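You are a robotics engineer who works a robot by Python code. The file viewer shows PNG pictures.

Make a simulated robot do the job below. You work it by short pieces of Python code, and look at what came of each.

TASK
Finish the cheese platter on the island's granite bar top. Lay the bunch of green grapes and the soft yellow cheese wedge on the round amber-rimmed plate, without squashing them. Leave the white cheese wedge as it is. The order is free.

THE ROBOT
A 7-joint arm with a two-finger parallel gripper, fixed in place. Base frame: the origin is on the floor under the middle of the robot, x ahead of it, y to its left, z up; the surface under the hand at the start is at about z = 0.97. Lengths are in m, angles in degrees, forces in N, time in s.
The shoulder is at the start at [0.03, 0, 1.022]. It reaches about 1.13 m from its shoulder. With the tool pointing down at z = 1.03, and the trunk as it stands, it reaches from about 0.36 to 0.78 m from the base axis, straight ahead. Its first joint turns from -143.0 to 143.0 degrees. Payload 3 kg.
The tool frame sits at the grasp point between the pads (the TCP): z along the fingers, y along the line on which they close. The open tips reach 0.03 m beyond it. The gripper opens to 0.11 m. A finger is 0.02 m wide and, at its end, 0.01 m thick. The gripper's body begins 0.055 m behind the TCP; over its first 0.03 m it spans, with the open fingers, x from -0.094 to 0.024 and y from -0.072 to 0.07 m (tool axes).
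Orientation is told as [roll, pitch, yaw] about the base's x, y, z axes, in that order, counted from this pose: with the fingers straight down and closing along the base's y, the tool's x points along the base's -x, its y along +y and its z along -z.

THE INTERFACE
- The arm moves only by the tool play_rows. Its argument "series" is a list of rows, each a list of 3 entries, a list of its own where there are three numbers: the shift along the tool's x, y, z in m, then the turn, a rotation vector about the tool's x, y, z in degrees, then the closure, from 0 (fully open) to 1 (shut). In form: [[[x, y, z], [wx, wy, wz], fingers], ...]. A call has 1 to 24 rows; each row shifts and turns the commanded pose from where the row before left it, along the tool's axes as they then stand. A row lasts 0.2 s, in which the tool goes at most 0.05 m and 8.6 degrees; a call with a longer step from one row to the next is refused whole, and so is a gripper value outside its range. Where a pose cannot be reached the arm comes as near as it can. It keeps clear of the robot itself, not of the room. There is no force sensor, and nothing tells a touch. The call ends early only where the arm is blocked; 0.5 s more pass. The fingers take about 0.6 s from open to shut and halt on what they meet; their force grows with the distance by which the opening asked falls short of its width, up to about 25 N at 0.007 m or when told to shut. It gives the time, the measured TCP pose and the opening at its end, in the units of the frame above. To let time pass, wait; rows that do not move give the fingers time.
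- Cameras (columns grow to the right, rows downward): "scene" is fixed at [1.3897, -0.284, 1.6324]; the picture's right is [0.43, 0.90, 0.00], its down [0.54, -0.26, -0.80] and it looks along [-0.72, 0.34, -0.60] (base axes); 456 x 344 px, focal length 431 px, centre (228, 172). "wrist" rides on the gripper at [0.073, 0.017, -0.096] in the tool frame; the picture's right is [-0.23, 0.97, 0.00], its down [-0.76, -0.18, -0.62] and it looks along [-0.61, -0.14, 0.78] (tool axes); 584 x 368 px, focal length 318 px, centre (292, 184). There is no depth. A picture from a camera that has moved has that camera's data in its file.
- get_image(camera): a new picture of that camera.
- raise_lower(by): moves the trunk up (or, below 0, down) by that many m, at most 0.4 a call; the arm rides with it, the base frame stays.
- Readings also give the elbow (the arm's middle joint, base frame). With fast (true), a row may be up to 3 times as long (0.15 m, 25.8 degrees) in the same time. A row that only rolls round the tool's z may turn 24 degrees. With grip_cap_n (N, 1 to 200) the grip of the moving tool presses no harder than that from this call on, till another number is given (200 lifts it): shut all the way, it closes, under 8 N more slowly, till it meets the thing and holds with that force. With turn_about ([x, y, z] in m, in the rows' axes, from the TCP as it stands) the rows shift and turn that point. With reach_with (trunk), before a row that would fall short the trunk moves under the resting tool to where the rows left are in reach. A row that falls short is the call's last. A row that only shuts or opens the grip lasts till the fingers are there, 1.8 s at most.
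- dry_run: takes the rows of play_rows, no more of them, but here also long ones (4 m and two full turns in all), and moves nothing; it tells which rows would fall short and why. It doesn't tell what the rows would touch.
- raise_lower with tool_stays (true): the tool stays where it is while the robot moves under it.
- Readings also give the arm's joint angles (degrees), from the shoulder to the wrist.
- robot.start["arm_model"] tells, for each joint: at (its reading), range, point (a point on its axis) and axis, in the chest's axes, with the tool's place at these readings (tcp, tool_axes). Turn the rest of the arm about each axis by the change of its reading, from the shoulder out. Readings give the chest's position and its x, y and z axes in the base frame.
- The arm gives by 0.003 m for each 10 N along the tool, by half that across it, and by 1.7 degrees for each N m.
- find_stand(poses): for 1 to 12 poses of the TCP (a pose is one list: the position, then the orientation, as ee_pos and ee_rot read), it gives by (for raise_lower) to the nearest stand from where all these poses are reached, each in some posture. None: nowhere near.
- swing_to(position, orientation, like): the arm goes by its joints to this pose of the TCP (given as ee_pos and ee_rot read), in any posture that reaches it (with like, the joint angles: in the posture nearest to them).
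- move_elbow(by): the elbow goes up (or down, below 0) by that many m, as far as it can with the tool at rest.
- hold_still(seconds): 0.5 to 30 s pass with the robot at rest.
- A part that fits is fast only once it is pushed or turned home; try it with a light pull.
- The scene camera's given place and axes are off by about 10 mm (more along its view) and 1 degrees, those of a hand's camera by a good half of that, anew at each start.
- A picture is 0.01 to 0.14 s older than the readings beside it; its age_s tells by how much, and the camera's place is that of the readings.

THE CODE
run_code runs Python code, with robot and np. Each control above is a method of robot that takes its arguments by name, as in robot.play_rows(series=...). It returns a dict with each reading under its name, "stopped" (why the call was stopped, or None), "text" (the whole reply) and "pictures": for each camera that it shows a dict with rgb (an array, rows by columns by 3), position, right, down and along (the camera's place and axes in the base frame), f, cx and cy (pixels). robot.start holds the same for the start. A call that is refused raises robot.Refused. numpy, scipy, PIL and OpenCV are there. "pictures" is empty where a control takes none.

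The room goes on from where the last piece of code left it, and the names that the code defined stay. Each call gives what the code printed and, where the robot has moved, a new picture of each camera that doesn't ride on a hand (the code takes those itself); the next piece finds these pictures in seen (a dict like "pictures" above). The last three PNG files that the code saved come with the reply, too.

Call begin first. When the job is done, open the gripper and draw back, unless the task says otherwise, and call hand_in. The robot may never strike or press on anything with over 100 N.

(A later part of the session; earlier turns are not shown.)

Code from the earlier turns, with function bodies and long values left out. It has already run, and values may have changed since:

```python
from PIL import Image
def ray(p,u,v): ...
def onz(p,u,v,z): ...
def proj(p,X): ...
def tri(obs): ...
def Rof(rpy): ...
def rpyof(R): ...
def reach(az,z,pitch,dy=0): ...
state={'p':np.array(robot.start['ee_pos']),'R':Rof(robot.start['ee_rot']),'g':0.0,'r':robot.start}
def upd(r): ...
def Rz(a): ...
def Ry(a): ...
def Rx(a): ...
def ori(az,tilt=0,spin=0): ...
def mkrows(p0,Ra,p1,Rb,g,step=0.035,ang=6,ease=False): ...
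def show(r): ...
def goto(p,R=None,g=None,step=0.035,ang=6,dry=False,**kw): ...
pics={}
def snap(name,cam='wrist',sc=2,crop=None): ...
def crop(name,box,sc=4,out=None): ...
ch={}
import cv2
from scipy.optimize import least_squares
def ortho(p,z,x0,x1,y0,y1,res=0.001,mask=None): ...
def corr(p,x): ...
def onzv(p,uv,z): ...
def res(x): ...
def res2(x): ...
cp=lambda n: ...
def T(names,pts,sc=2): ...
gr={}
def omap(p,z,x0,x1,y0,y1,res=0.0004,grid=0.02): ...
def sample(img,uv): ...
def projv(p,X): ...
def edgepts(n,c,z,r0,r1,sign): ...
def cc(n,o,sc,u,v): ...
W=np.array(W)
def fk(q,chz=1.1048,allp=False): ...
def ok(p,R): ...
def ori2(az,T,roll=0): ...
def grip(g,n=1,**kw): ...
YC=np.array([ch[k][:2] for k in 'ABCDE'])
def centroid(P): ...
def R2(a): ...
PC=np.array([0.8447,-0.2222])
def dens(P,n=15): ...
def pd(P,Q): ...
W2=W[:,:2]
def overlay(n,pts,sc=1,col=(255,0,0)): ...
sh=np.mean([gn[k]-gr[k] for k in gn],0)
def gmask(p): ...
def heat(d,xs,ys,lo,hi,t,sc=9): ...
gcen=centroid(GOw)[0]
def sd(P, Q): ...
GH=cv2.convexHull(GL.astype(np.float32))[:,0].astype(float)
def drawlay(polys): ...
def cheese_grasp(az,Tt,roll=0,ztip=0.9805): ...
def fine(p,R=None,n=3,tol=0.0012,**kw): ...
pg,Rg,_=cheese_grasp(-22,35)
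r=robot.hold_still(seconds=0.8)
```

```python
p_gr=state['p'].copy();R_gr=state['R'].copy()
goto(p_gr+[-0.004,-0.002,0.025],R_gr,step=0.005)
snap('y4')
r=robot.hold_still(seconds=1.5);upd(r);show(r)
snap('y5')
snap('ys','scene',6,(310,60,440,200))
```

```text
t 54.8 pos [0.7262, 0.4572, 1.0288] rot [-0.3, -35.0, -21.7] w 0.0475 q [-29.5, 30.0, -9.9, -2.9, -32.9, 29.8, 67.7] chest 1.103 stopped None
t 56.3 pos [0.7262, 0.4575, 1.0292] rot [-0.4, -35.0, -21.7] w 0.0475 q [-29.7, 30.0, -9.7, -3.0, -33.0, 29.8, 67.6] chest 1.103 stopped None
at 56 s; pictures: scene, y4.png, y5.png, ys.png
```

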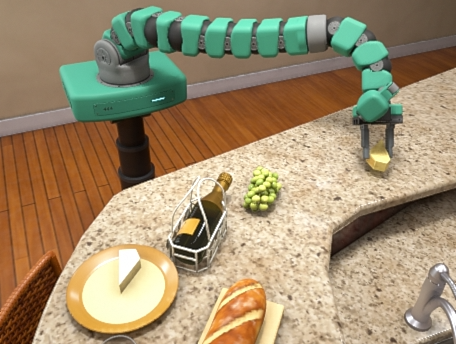

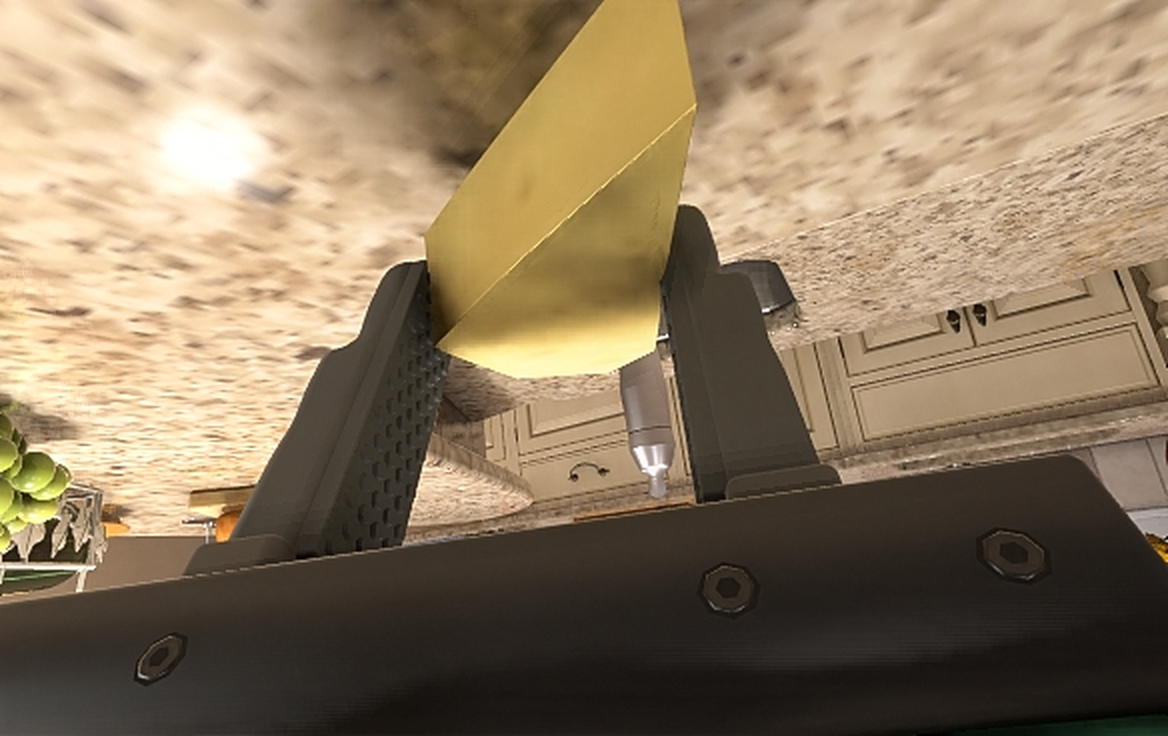

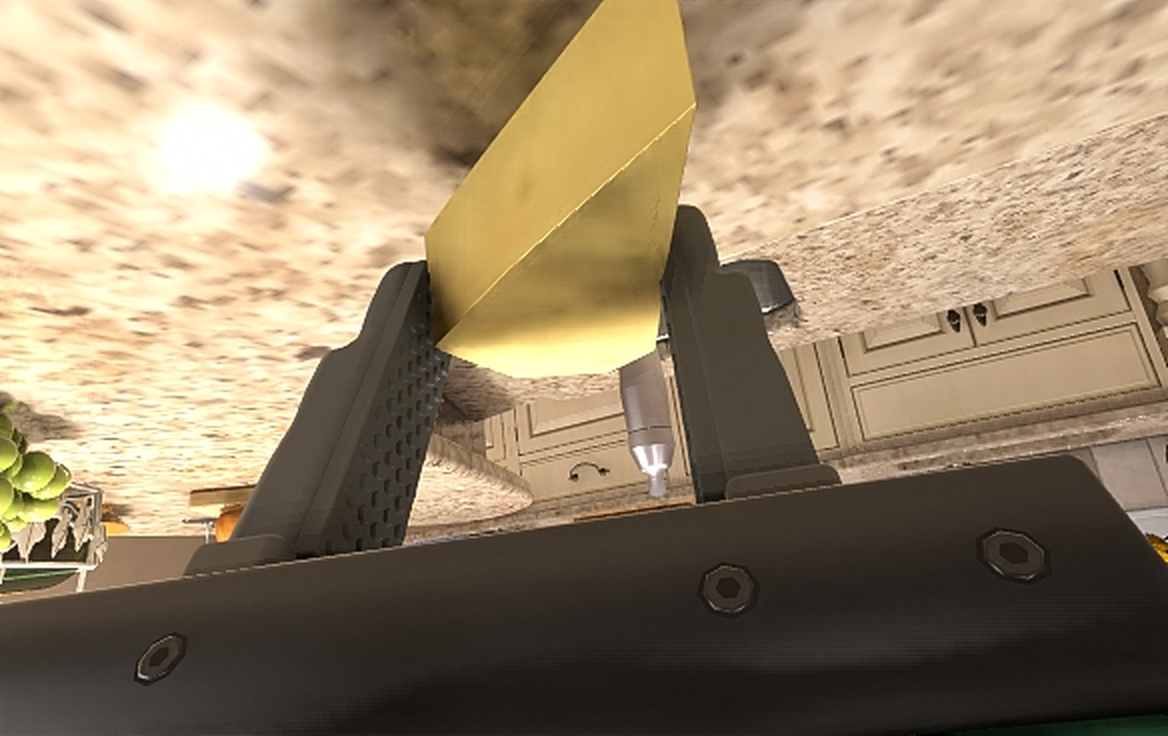

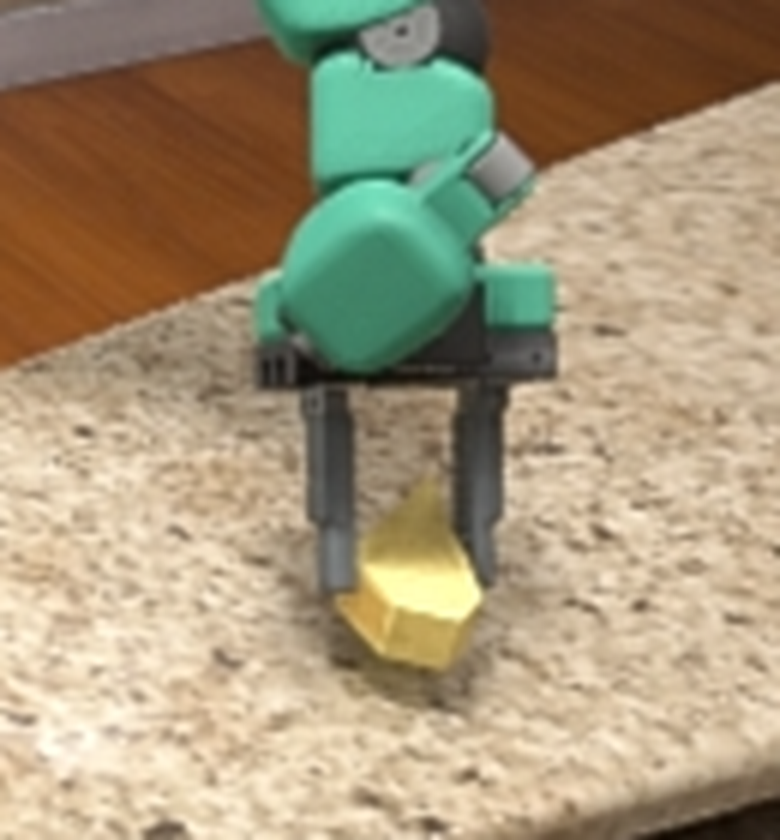

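```python
ob=np.array([(697,103),(438,346),(518,381),(612,378),(657,356)])/2
Y3=np.array([ch[k] for k in 'ABCDE']);cY=centroid(YC)[0]
def tf(x): return np.c_[(Y3[:,:2]-cY)@R2(x[2]).T+cY+x[:2],np.full(5,0.9945+x[3])]
s=least_squares(lambda x:(projv(cp('y3'),tf(x))-ob).ravel(),[0,0,0,0],x_scale=[.001,.001,1,.001]);print(s.x,s.fun)
Ytool=(tf(s.x)-p_gr)@R_gr
azg=np.degrees(np.arctan2(R_gr[1,1],R_gr[0,1]))-90
YL=(tf(s.x)[:,:2]-p_gr[:2])@R2(azg);print(azg,YL)
goto([0.70,0.42,1.12],ori(-18,35),step=0.02)
goto([0.70,0.25,1.22],ori(-10,35),step=0.025)
snap('y6')
goto([0.74,-0.20,1.22],ori(-5,35),step=0.025)
snap('y7')
```

```text
[-0.0008  0.0007  1.1083  0.0004] [ 0.281   0.0111 -0.6578  1.631   1.4975  0.2645 -0.3553 -0.6621 -0.9614
 -1.5772]
-21.92943307568089 [[-0.049   0.0294]
 [ 0.0109 -0.0256]
 [ 0.0457 -0.0174]
 [ 0.0558  0.0048]
 [ 0.0405  0.0178]]
t 58.3 pos [0.6991, 0.4193, 1.1209] rot [0.3, -35.1, -17.9] w 0.0475 q [-23.5, 21.3, -12.8, 6.5, -21.6, 24.5, 69.6] chest 1.1078 stopped None
t 60.4 pos [0.6971, 0.2486, 1.2193] rot [-0.2, -35.2, -9.8] w 0.0475 q [-21.3, 12.2, -5.6, 16.2, -16.7, 17.2, 47.5] chest 1.1078 stopped None
ERR 0.003295451410656719 0.2720283956946264 time: 60.4
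ee_pos: [0.6971, 0.2486, 1.2193]
ee_rot: [-0.2, -35.2, -9.8]
grip_width: 0.0475
joint angles: [-21.3, 12.2, -5.6, 16.2, -16.7, 17.2, 47.5]
elbow: [0.3528, 0.1871, 1.4914]
joints allow a turn about the tool's z of: [130.0, -220.0]
trunk travel left (down, up): [-0.4, 0.09]
chest position: [0.0009, -0.0006, 1.1078]
chest axes: [[1.0, 0.0, -0.0007], [0.0, 1.0, -0.0003], [0.0007, 0.0003, 1.0]]
t 64.7 pos [0.7413, -0.1993, 1.2187] rot [0.3, -34.8, -5.6] w 0.0475 q [-10.8, 11.8, 20.7, 13.0, -26.6, 17.0, -10.3] chest 1.1054 stopped None
at 65 s; pictures: scene, y6.png, y7.png
```

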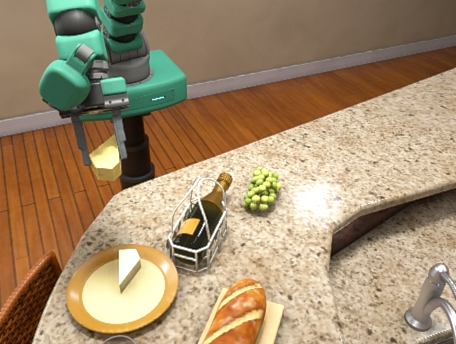

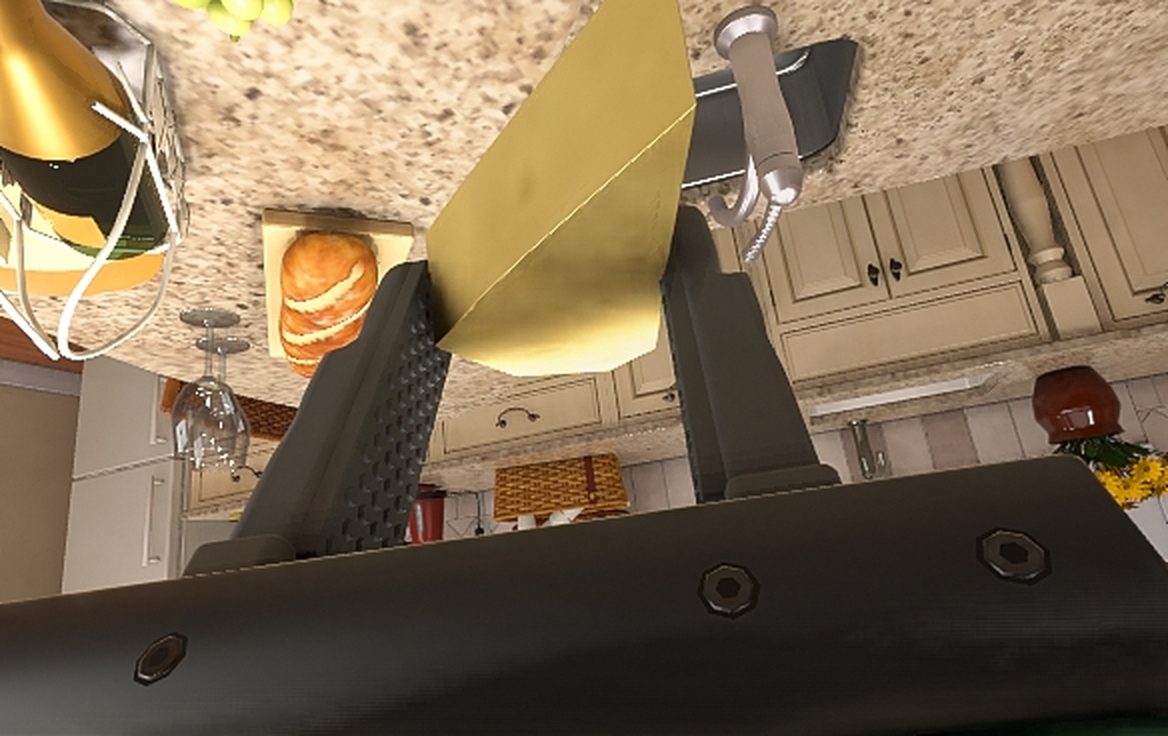

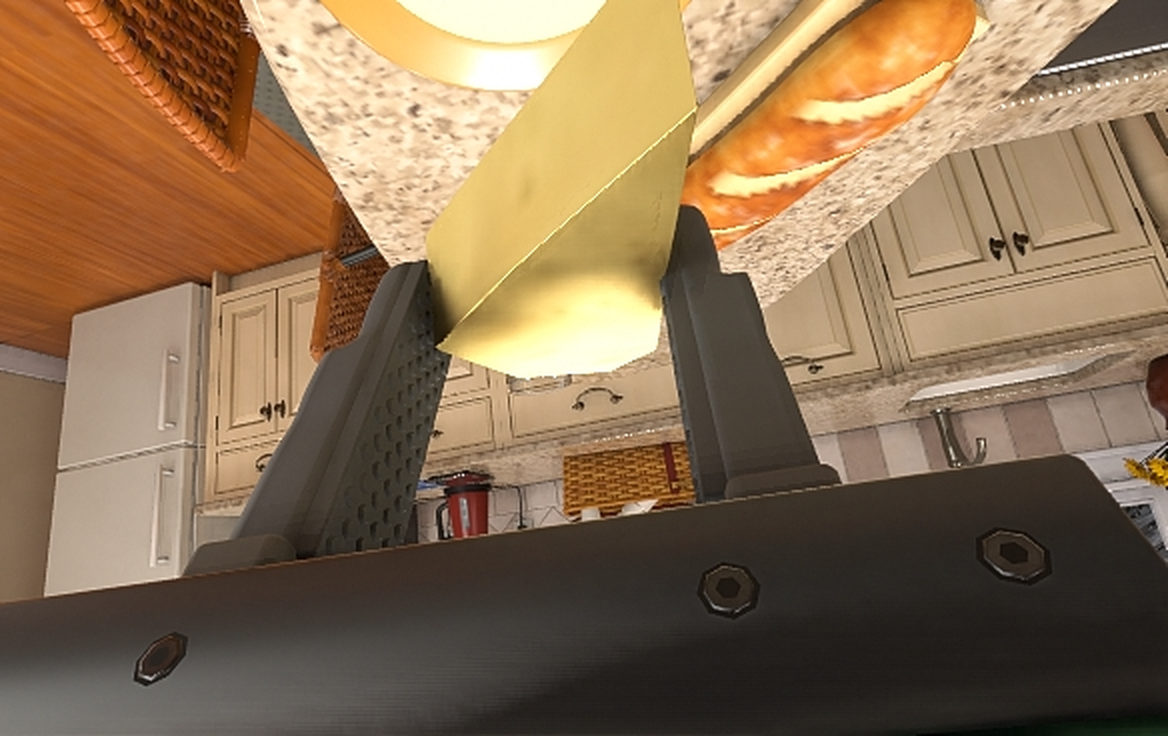

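```python
FR2=np.array([[-0.007,-0.0238],[0.026,-0.0238],[0.026,-0.039],[-0.007,-0.043]])
YH=YL
Gplan=GH@R2(-10).T+[0.837,-0.276]
for az in (-12,-8,-4,0,4):
    best=None
    for x in np.arange(0.85,0.89,0.001):
        for y in np.arange(-0.225,-0.18,0.001):
            g=np.array([x,y]);P=YH@R2(az).T+g;rm=np.linalg.norm(P-PC,axis=1).max()
            if best is not None and rm>best[0]: continue
            c=(sd(P,W2),sd(FR2@R2(az).T+g,W2),sd(P,Gplan))
            if c[0]>0.007 and c[1]>0.006 and c[2]>0.012: best=(rm,g,np.round(c,4))
    R=ori(az,35);p=np.r_[best[1],1.012]
    print(az,best,ok(p,R),ok(p+[0,0,0.05],R),'cam',p+R@[0.0705,0.025,-0.0893])
```

```text
-12 (np.float64(0.08413537682633582), array([ 0.873, -0.209]), array([0.0159, 0.0068, 0.0125])) 0.0 0.0 cam [ 0.7716 -0.1619  1.0447]
-8 (np.float64(0.08287414483755197), array([ 0.871, -0.209]), array([0.0147, 0.0065, 0.0129])) 0.0 0.0 cam [ 0.7666 -0.1691  1.0447]
-4 (np.float64(0.08137948437544423), array([ 0.869, -0.21 ]), array([0.0102, 0.0067, 0.0124])) 0.0 0.0 cam [ 0.762  -0.1775  1.0447]
0 (np.float64(0.08160936544478968), array([ 0.868, -0.207]), array([0.0076, 0.0066, 0.0161])) 0.0 0.0 cam [ 0.759  -0.182   1.0447]
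4 (np.float64(0.08263921686277786), array([ 0.866, -0.2  ]), array([0.007 , 0.0066, 0.0233])) 0.0 0.0 cam [ 0.7556 -0.1827  1.0447]
at 65 s; pictures: scene
```

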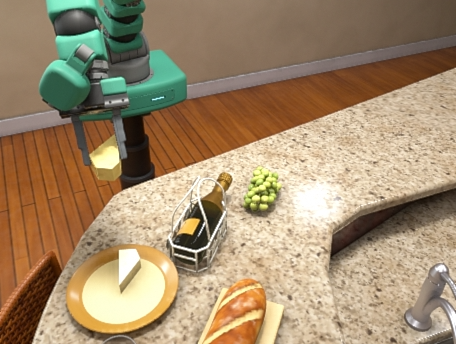

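```python
Rp=ori(-3,35);pp=np.array([0.8685,-0.209,1.014])
goto([0.83,-0.215,1.14],Rp,step=0.02)
goto(pp+[0,0,0.065],Rp,step=0.015)
snap('z0')
goto(pp+[0,0,0.04],Rp,step=0.008)
fine(pp+[0,0,0.04],Rp)
snap('z1')
circ=lambda r,z:[np.r_[PC+r*np.array([np.cos(a),np.sin(a)]),z] for a in np.radians(np.arange(0,360,10))]
Image.fromarray(overlay('z1',list(W)+circ(0.0736,0.9753),2)).save('z1.png')
snap('zs','scene',5,(40,170,240,344))
```

```text
t 66.3 pos [0.8314, -0.216, 1.1425] rot [-0.1, -34.9, -2.5] w 0.0475 q [-12.9, 21.3, 20.1, 4.1, -2.1, 20.7, -26.0] chest 1.1055 stopped None
ERR 0.003034798181098874 0.46120900553881683 time: 66.3
ee_pos: [0.8314, -0.216, 1.1425]
ee_rot: [-0.1, -34.9, -2.5]
grip_width: 0.0475
joint angles: [-12.9, 21.3, 20.1, 4.1, -2.1, 20.7, -26.0]
elbow: [0.4767, -0.1147, 1.3571]
joints allow a turn about the tool's z of: [200.0, -150.0]
trunk travel left (down, up): [-0.4, 0.09]
chest position: [0.0002, 0.0, 1.1055]
chest axes: [[1.0, 0.0, -0.0005], [0.0, 1.0, 0.0], [0.0005, 0.0, 1.0]]
t 67.7 pos [0.8666, -0.2087, 1.0769] rot [0.1, -35.3, -3.3] w 0.0475 q [-10.0, 25.4, 17.8, 2.0, 6.4, 20.2, -25.3] chest 1.1055 stopped None
t 68.6 pos [0.8691, -0.2082, 1.0538] rot [-0.2, -34.9, -2.9] w 0.0475 q [-9.4, 26.0, 17.5, 2.2, 7.6, 19.6, -26.1] chest 1.1054 stopped None
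fine err [ 0.0006  0.0008 -0.0002] 0.19257601786412937
at 69 s; pictures: scene, z0.png, z1.png, zs.png
```

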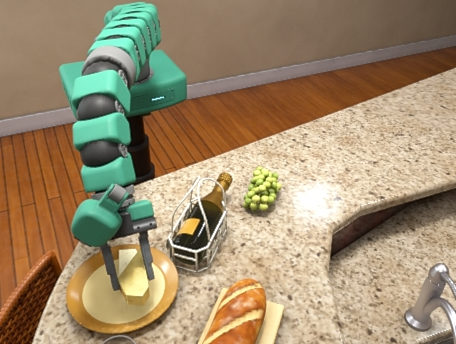

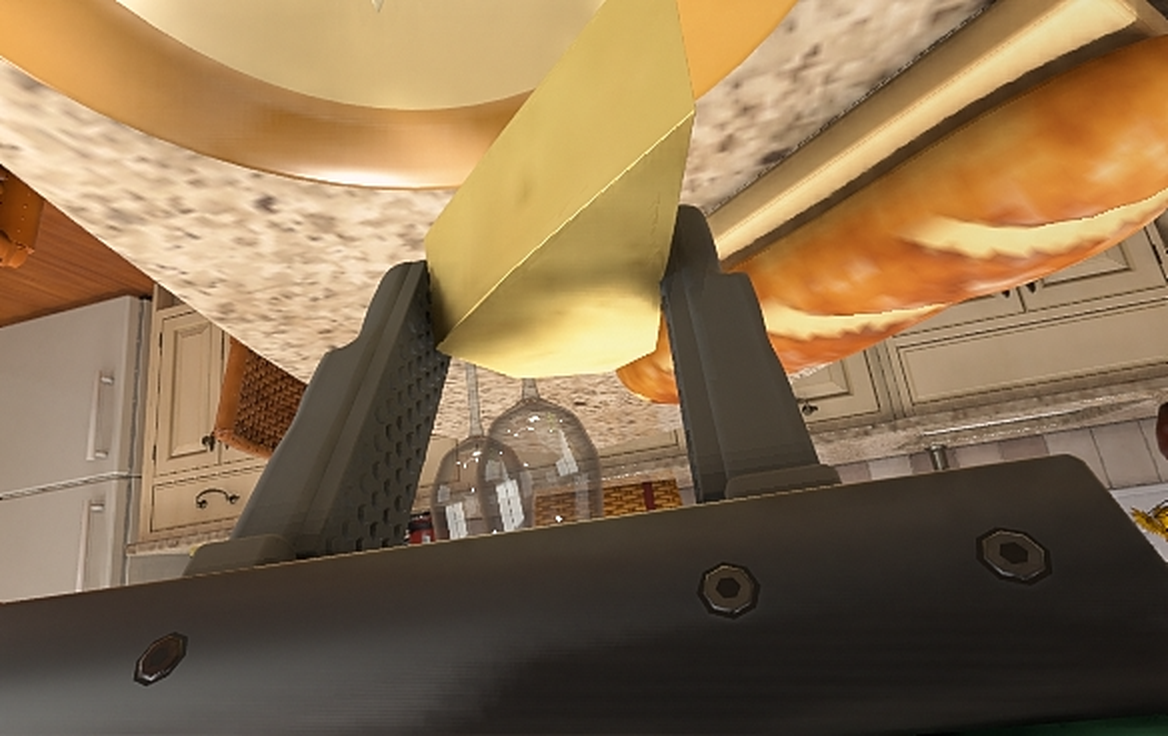

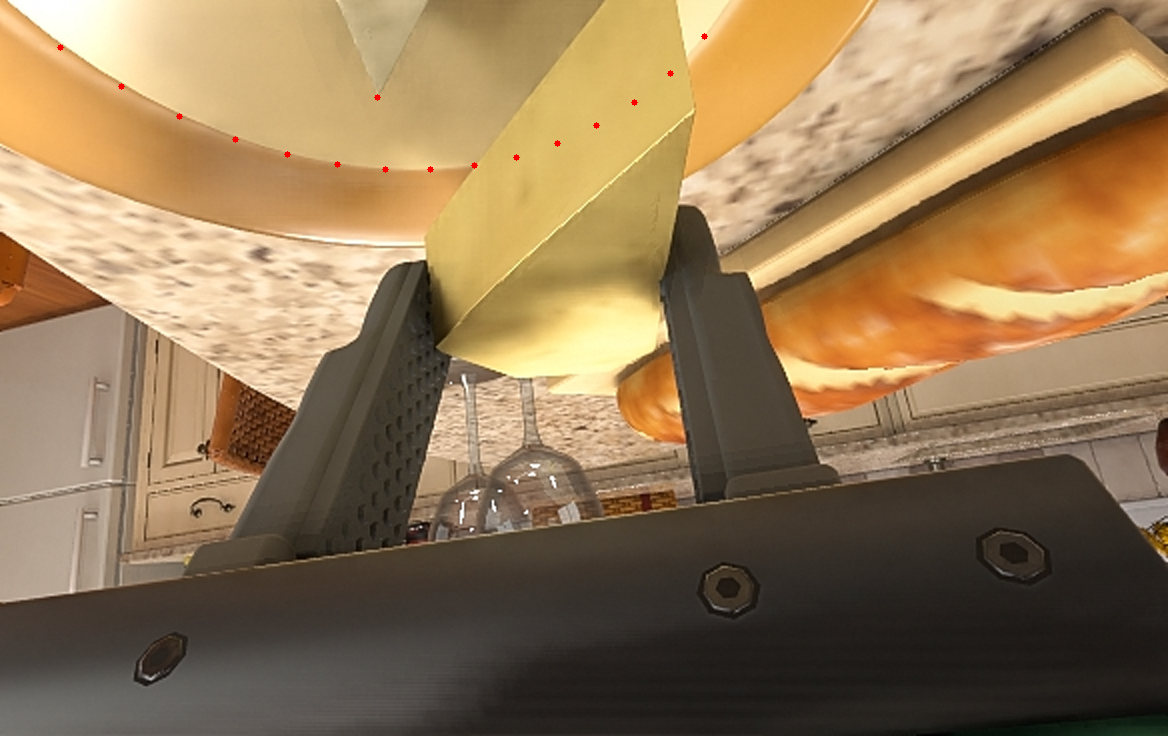

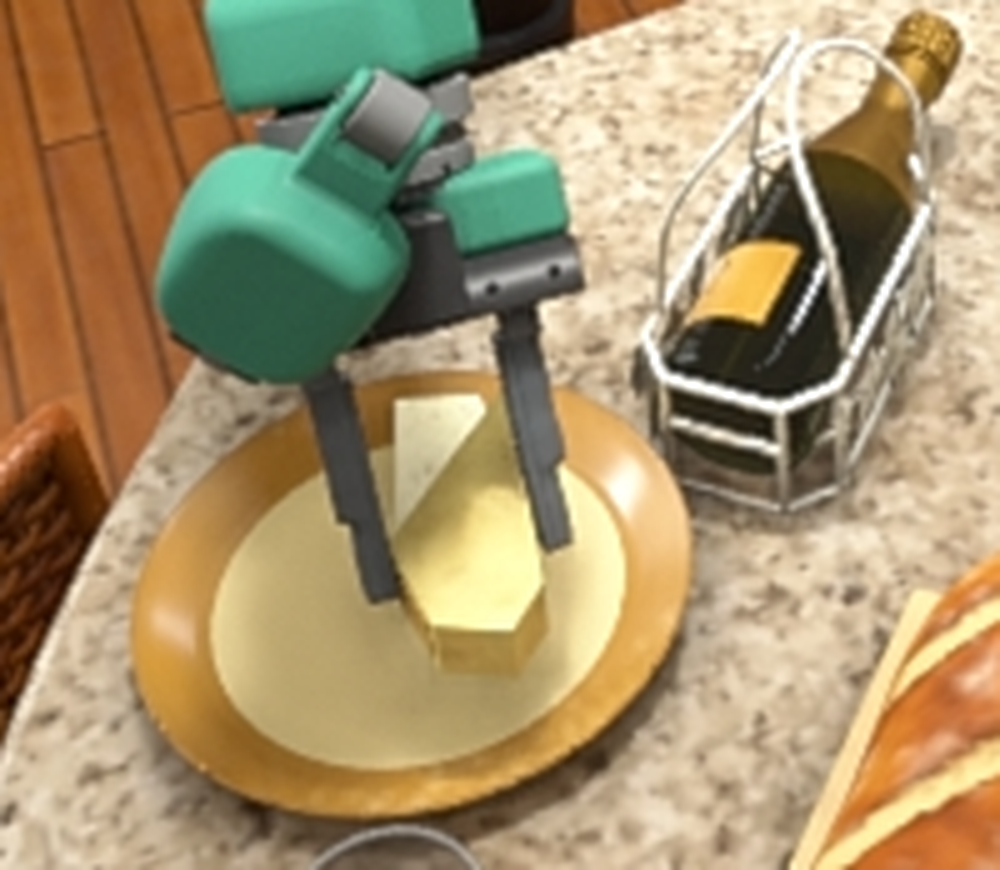

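```python
goto(pp+[0,0,0.018],Rp,step=0.005)
snap('z2')
goto(pp+[0,0,0.005],Rp,step=0.003)
fine(pp+[0,0,0.005],Rp,n=1)
snap('z3')
Image.fromarray(overlay('z3',list(W)+circ(0.0736,0.9753),2)).save('z3.png')
snap('zs','scene',5,(40,170,240,344))
```

```text
t 69.9 pos [0.8667, -0.2086, 1.0326] rot [-0.1, -34.8, -2.7] w 0.0475 q [-9.7, 26.1, 17.8, 2.8, 8.2, 18.8, -27.0] chest 1.1014 stopped None
t 71.3 pos [0.8697, -0.2091, 1.018] rot [0.3, -34.9, -3.0] w 0.0475 q [-9.1, 26.5, 17.6, 3.0, 9.7, 18.4, -27.6] chest 1.1014 stopped None
fine err [-0.0007  0.0014  0.002 ] 0.5785429588969536
at 72 s; pictures: scene, z2.png, z3.png, zs.png
```

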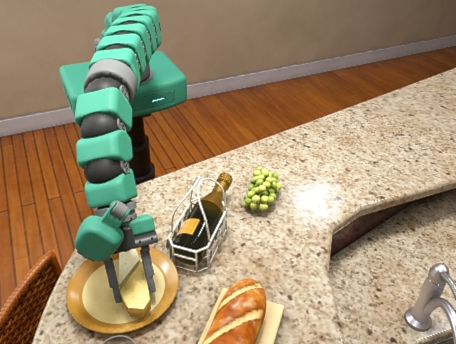

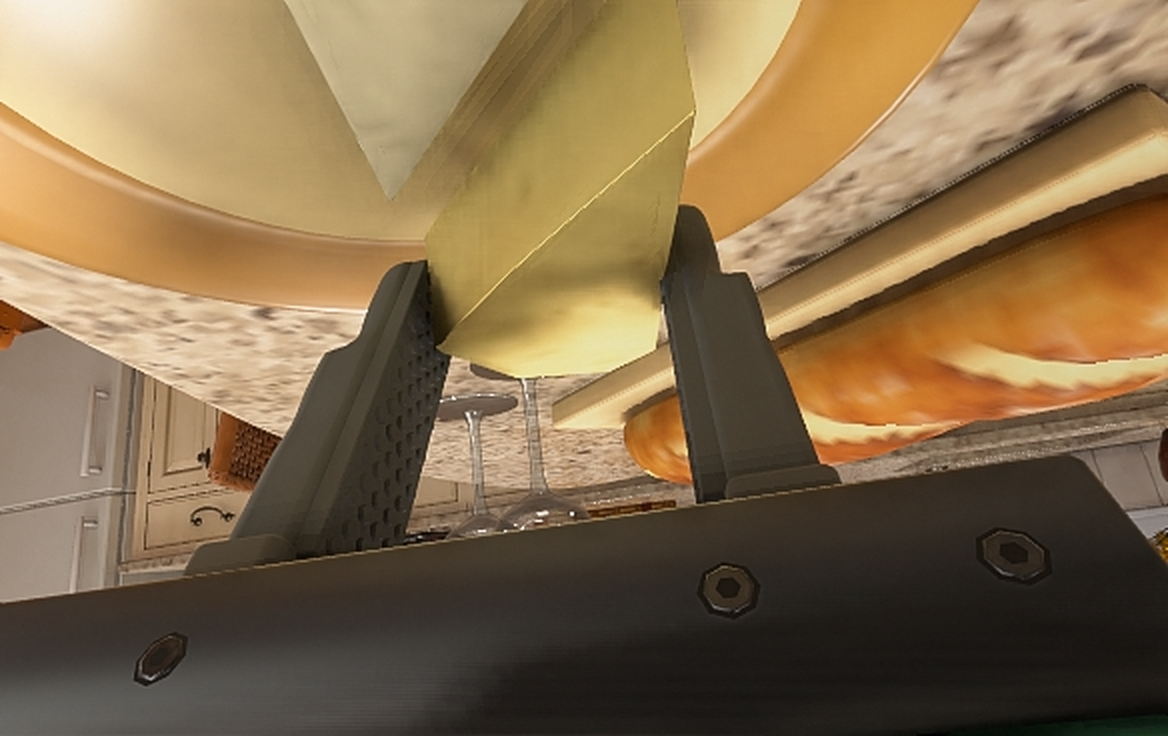

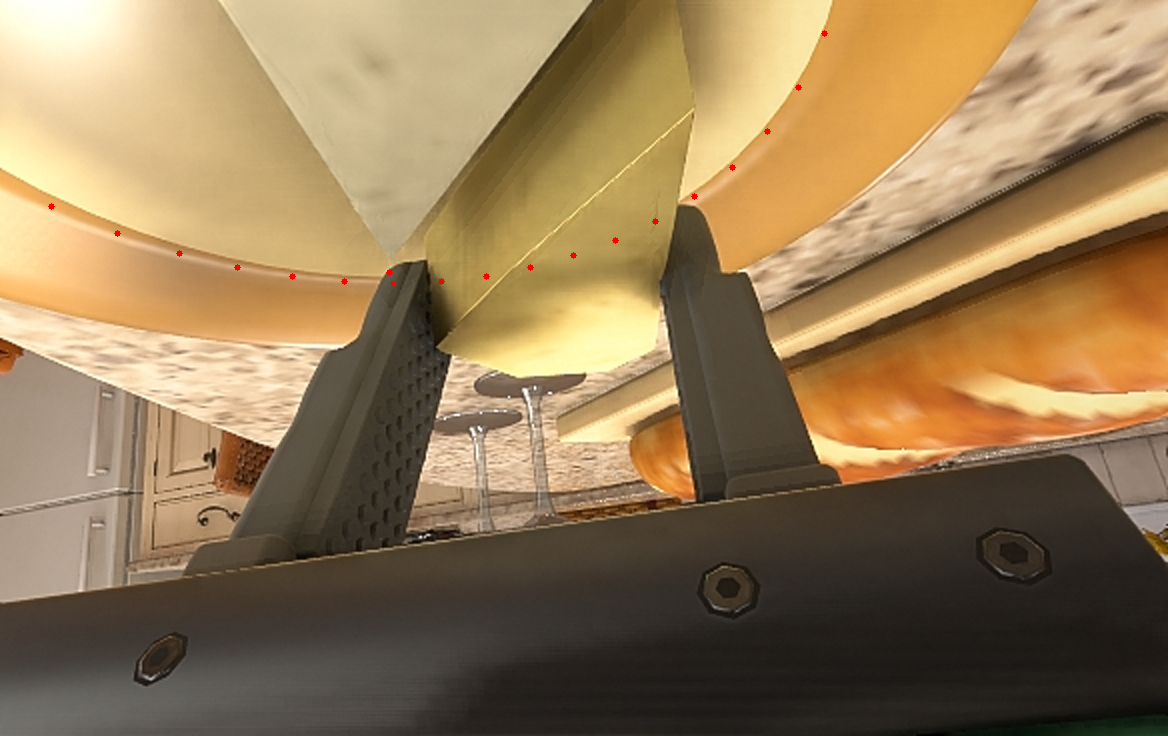

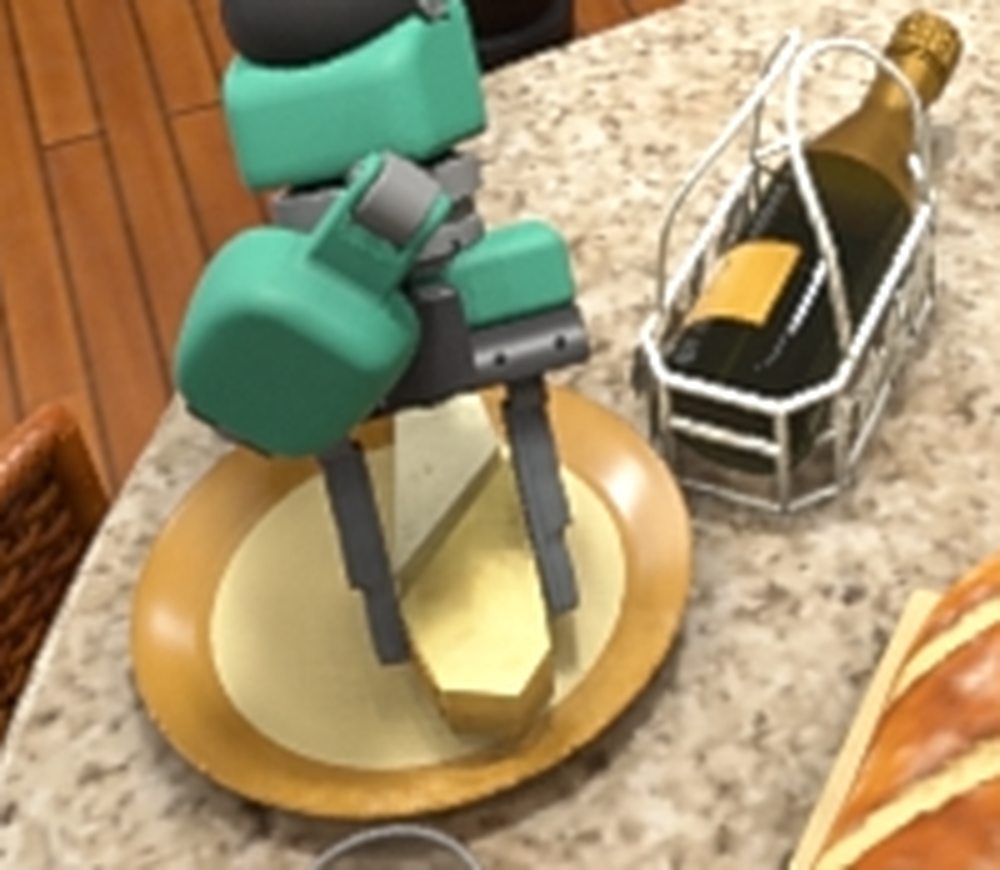

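```python
def rel(d,n=1,**kw):
    d=np.array(d,float)/n
    r=robot.play_rows(series=[[list(map(float,state['R'].T@d)),[0,0,0],float(state['g'])]]*n+[[[0,0,0],[0,0,0],float(state['g'])]],**kw);upd(r);show(r);return r
rel([0,0,-0.004],2);snap('z4')
rel([0,0,-0.003],2);snap('z5')
ims=[cv2.resize(pics[n]['rgb'][0:220,170:390],None,fx=2.5,fy=2.5,interpolation=cv2.INTER_CUBIC) for n in ('z3','z4','z5')]
Image.fromarray(np.hstack(ims)).save('cmp.png')
snap('zs','scene',8,(80,250,190,344))
```

```text
t 73.0 pos [0.8686, -0.2102, 1.0152] rot [0.1, -35.3, -3.5] w 0.0475 q [-9.5, 26.3, 17.8, 3.4, 9.1, 17.8, -27.4] chest 1.1014 stopped None
t 73.8 pos [0.8688, -0.2112, 1.0121] rot [0.0, -35.3, -3.5] w 0.0475 q [-9.5, 26.3, 17.8, 3.5, 9.3, 17.6, -27.6] chest 1.1014 stopped None
at 74 s; pictures: scene, z5.png, cmp.png, zs.png
```

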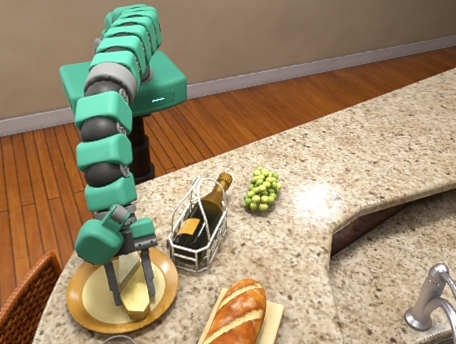

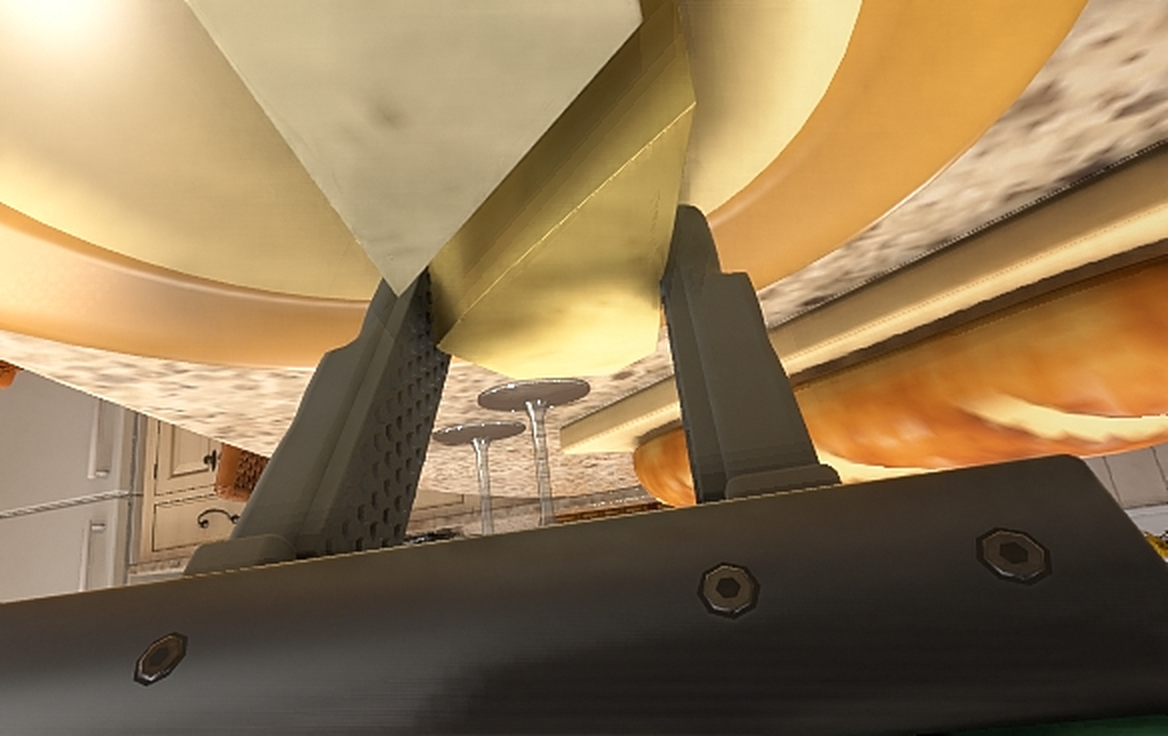

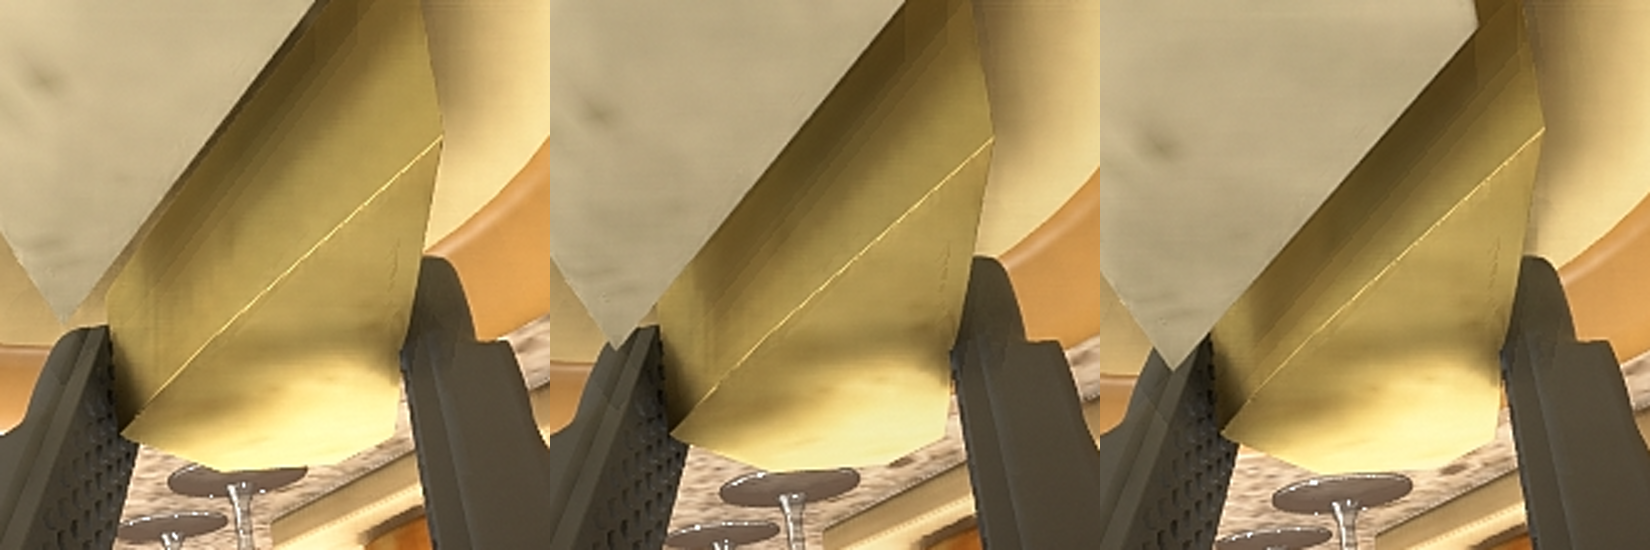

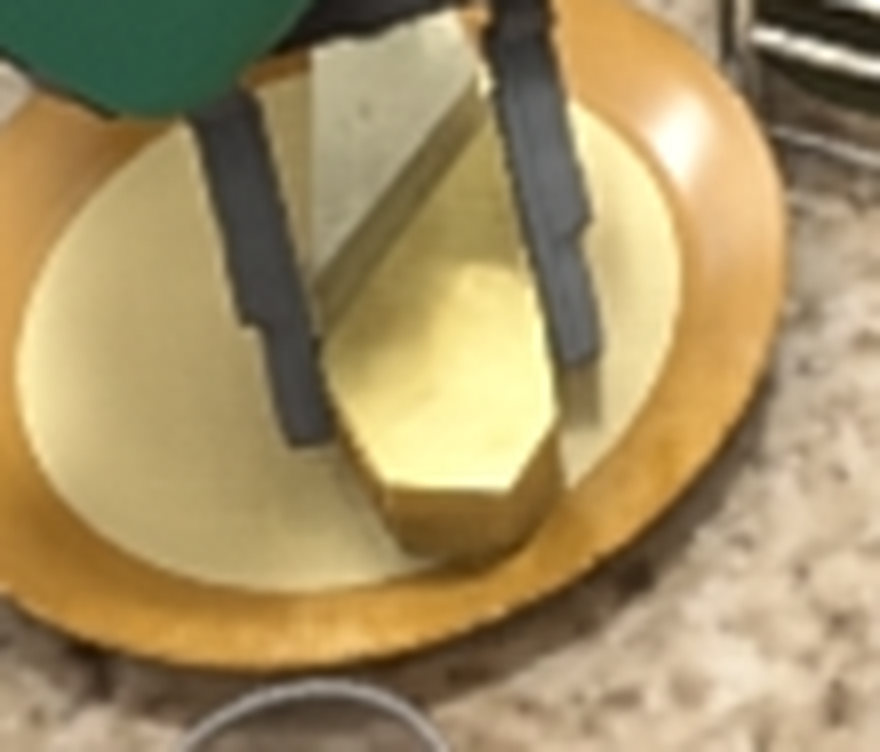

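```python
grip(0.5);grip(0.4)
snap('z6')
rel([0,0,0.02],4)
rel([-0.005,0,0.04],4)
goto([0.78,-0.24,1.16],ori(-8,25),step=0.025)
goto([0.73,-0.24,1.16],ori(-12,8),g=0,step=0.025)
snap('z7')
```

```text
t 74.4 pos [0.8687, -0.2107, 1.0121] rot [0.0, -35.3, -3.5] w 0.0551 q [-9.5, 26.3, 17.8, 3.5, 9.2, 17.6, -27.6] chest 1.1015 stopped None
t 75.0 pos [0.8673, -0.2087, 1.0122] rot [0.0, -35.3, -3.5] w 0.0663 q [-9.5, 26.3, 17.8, 3.6, 9.2, 17.6, -27.6] chest 1.1015 stopped None
t 76.5 pos [0.8674, -0.2096, 1.0316] rot [0.1, -35.3, -3.5] w 0.0663 q [-9.6, 25.9, 17.8, 3.2, 8.0, 18.4, -26.7] chest 1.1015 stopped None
t 77.8 pos [0.8629, -0.2088, 1.0727] rot [0.0, -35.3, -3.5] w 0.0663 q [-10.0, 24.8, 17.8, 2.8, 5.3, 19.7, -25.3] chest 1.1014 stopped None
t 79.4 pos [0.7784, -0.2412, 1.1609] rot [0.0, -25.3, -7.6] w 0.0663 q [-14.2, 20.9, 21.3, 2.0, -9.4, 26.2, -21.4] chest 1.1035 stopped None
t 81.1 pos [0.7291, -0.2395, 1.1593] rot [-0.1, -7.5, -12.1] w 0.1095 q [-2.4, 23.5, 13.4, -1.9, -7.6, 35.9, -14.3] chest 1.0987 stopped None
at 81 s; pictures: scene, z6.png, z7.png
```

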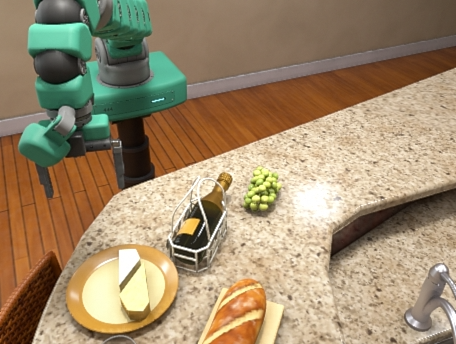

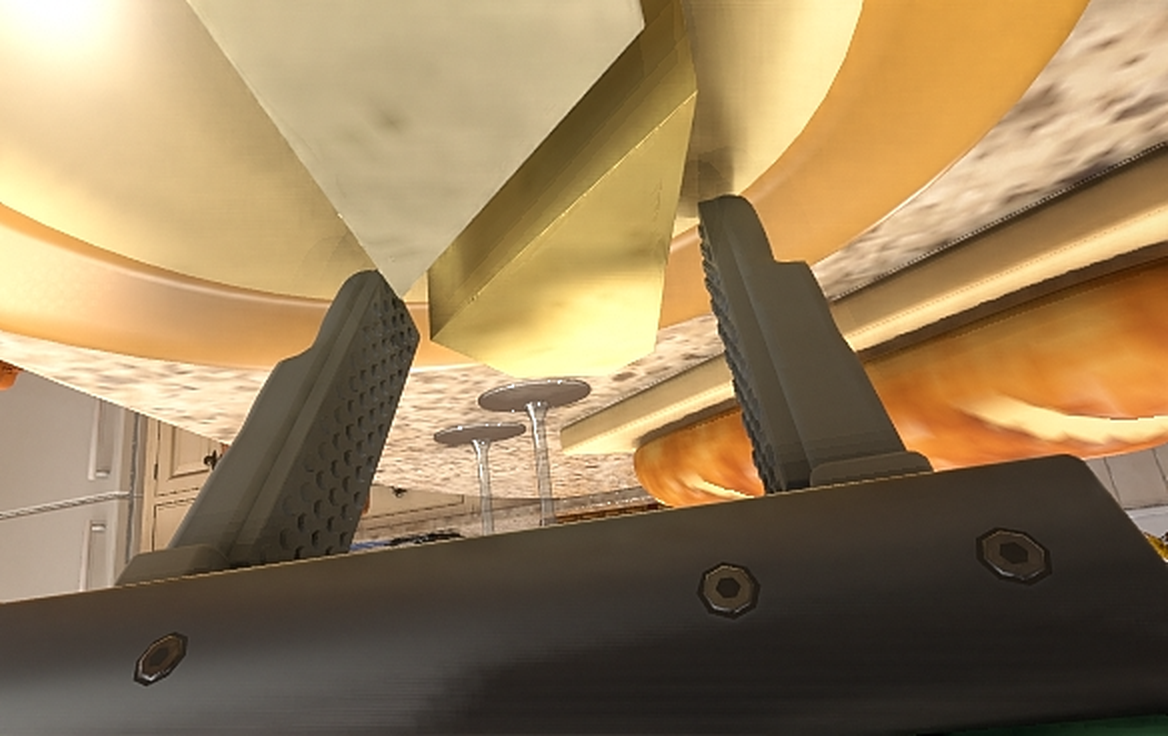

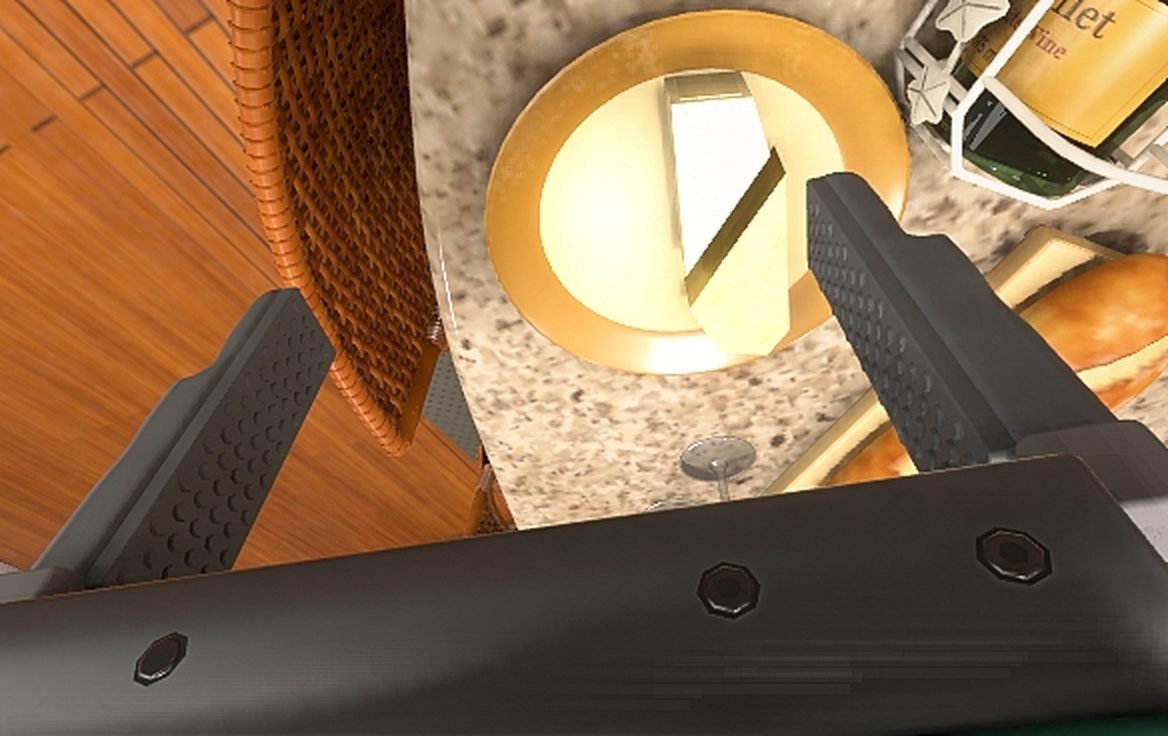

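```python
def grape_grasp(az=-41,Tt=30,df=0.008,dl=0.0,ztip=0.985):
    R=ori(az,Tt);c=gcen+R2(az)@[df,dl];return np.r_[c,ztip]-0.03*R[:,2],R
pg2,Rg2=grape_grasp();print(pg2,ok(pg2,Rg2))
for T_ in (28,30):
    R=ori(-10,T_);print([ok([0.832,-0.278,z],R) for z in (1.02,1.06,1.1,1.15)])
goto([0.70,-0.22,1.23],ori(-15,15))
goto([0.66,0.16,1.22],ori(-35,20))
goto(pg2-0.12*Rg2[:,2],Rg2,g=0.2,step=0.025)
fine(pg2-0.12*Rg2[:,2],Rg2,n=1)
snap('h0')
GN=[gr[k]+sh+[0,0,0.003] for k in gr if k!='cap']
Image.fromarray(overlay('h0',GN+[gr['cap']],2)).save('h0.png')
```

```text
[0.7106 0.1416 1.011 ] 0.0
[0.0, 0.0, 0.0, 0.0]
[0.0, 0.0, 0.0, 0.0]
t 82.9 pos [0.7042, -0.2204, 1.2307] rot [-0.1, -15.1, -14.7] w 0.1095 q [-7.9, 16.0, 15.8, 5.7, -19.4, 29.6, -7.1] chest 1.1012 stopped None
ERR 0.004276680956068699 0.3072787639704135 time: 82.9
ee_pos: [0.7042, -0.2204, 1.2307]
ee_rot: [-0.1, -15.1, -14.7]
grip_width: 0.1095
joint angles: [-7.9, 16.0, 15.8, 5.7, -19.4, 29.6, -7.1]
elbow: [0.4196, -0.115, 1.4575]
joints allow a turn about the tool's z of: [190.0, -160.0]
trunk travel left (down, up): [-0.396, 0.094]
chest position: [0.0006, -0.0005, 1.1012]
chest axes: [[1.0, 0.0, -0.0007], [0.0, 1.0, 0.0001], [0.0007, -0.0001, 1.0]]
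t 85.6 pos [0.6632, 0.1608, 1.2188] rot [0.0, -19.9, -35.2] w 0.1095 q [-19.0, 12.5, -1.7, 13.9, -14.3, 25.4, 58.5] chest 1.1012 stopped None
ERR 0.0035099857549567848 0.2236067750451398 time: 85.6
ee_pos: [0.6632, 0.1608, 1.2188]
ee_rot: [0.0, -19.9, -35.2]
grip_width: 0.1095
joint angles: [-19.0, 12.5, -1.7, 13.9, -14.3, 25.4, 58.5]
elbow: [0.3736, 0.1392, 1.4996]
joints allow a turn about the tool's z of: [110.0, -230.0]
trunk travel left (down, up): [-0.396, 0.094]
chest position: [0.0003, -0.0005, 1.1012]
chest axes: [[1.0, 0.0, -0.0005], [0.0, 1.0, 0.0001], [0.0005, -0.0001, 1.0]]
t 87.5 pos [0.6636, 0.1817, 1.1153] rot [0.4, -30.1, -41.5] w 0.0886 q [-15.3, 13.6, -10.3, 17.7, -15.4, 19.1, 79.1] chest 1.1012 stopped None
fine err [ 0.      0.0009 -0.0002] 0.3313887152357827
at 88 s; pictures: scene, h0.png
```

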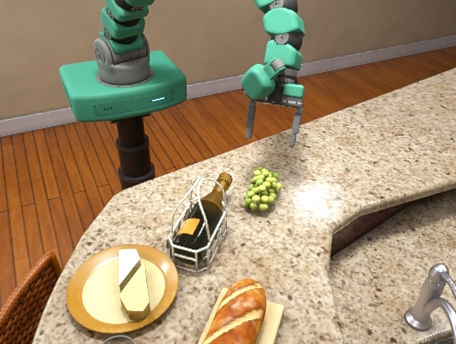

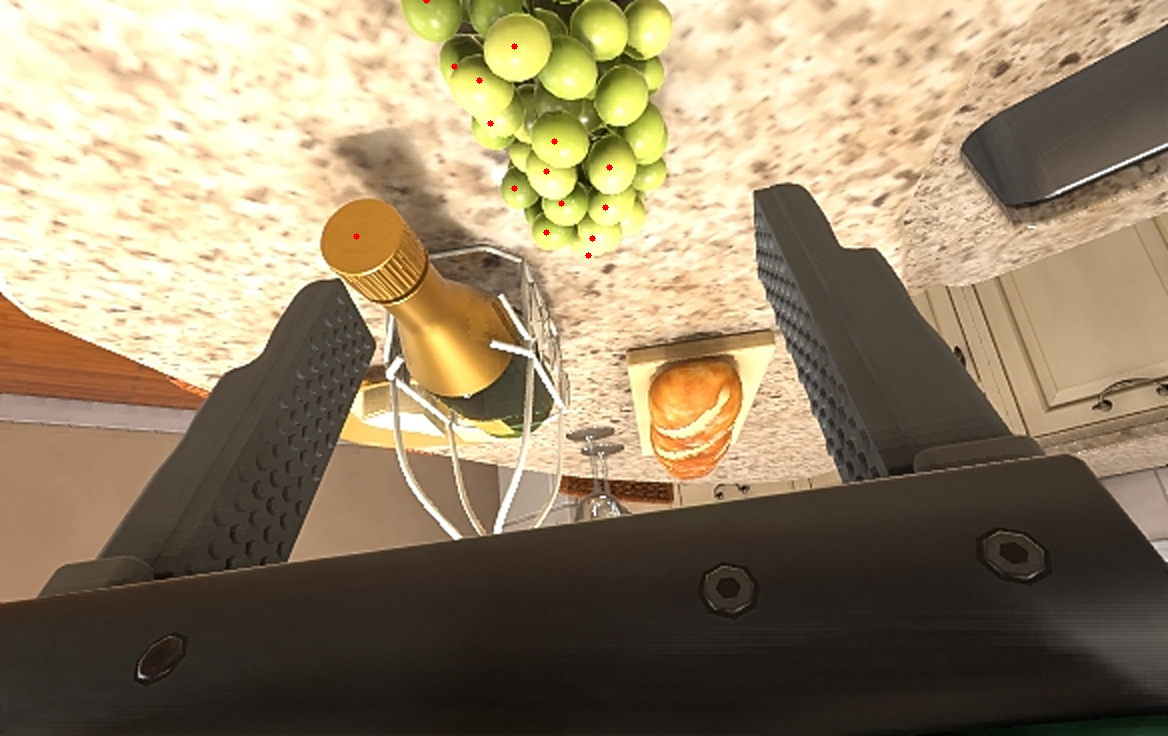

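```python
pg2,Rg2=grape_grasp(dl=0.001)
goto(pg2+[0,0,0.045]+np.r_[R2(-41)@[-0.008,0],0],Rg2,step=0.012)
fine(pg2+[0,0,0.045]+np.r_[R2(-41)@[-0.008,0],0],Rg2,n=1)
snap('h1')
Image.fromarray(overlay('h1',GN+[gr['cap']],2)).save('h1.png')
snap('hs','scene',6,(190,90,340,230))
```

```text
t 90.1 pos [0.7045, 0.1453, 1.0566] rot [-0.1, -29.9, -40.9] w 0.0886 q [-10.5, 16.2, -10.2, 16.9, -18.2, 17.2, 78.4] chest 1.1012 stopped None
fine err [0.0019 0.0002 0.0004] 0.1732050752609145
at 91 s; pictures: scene, h1.png, hs.png
```

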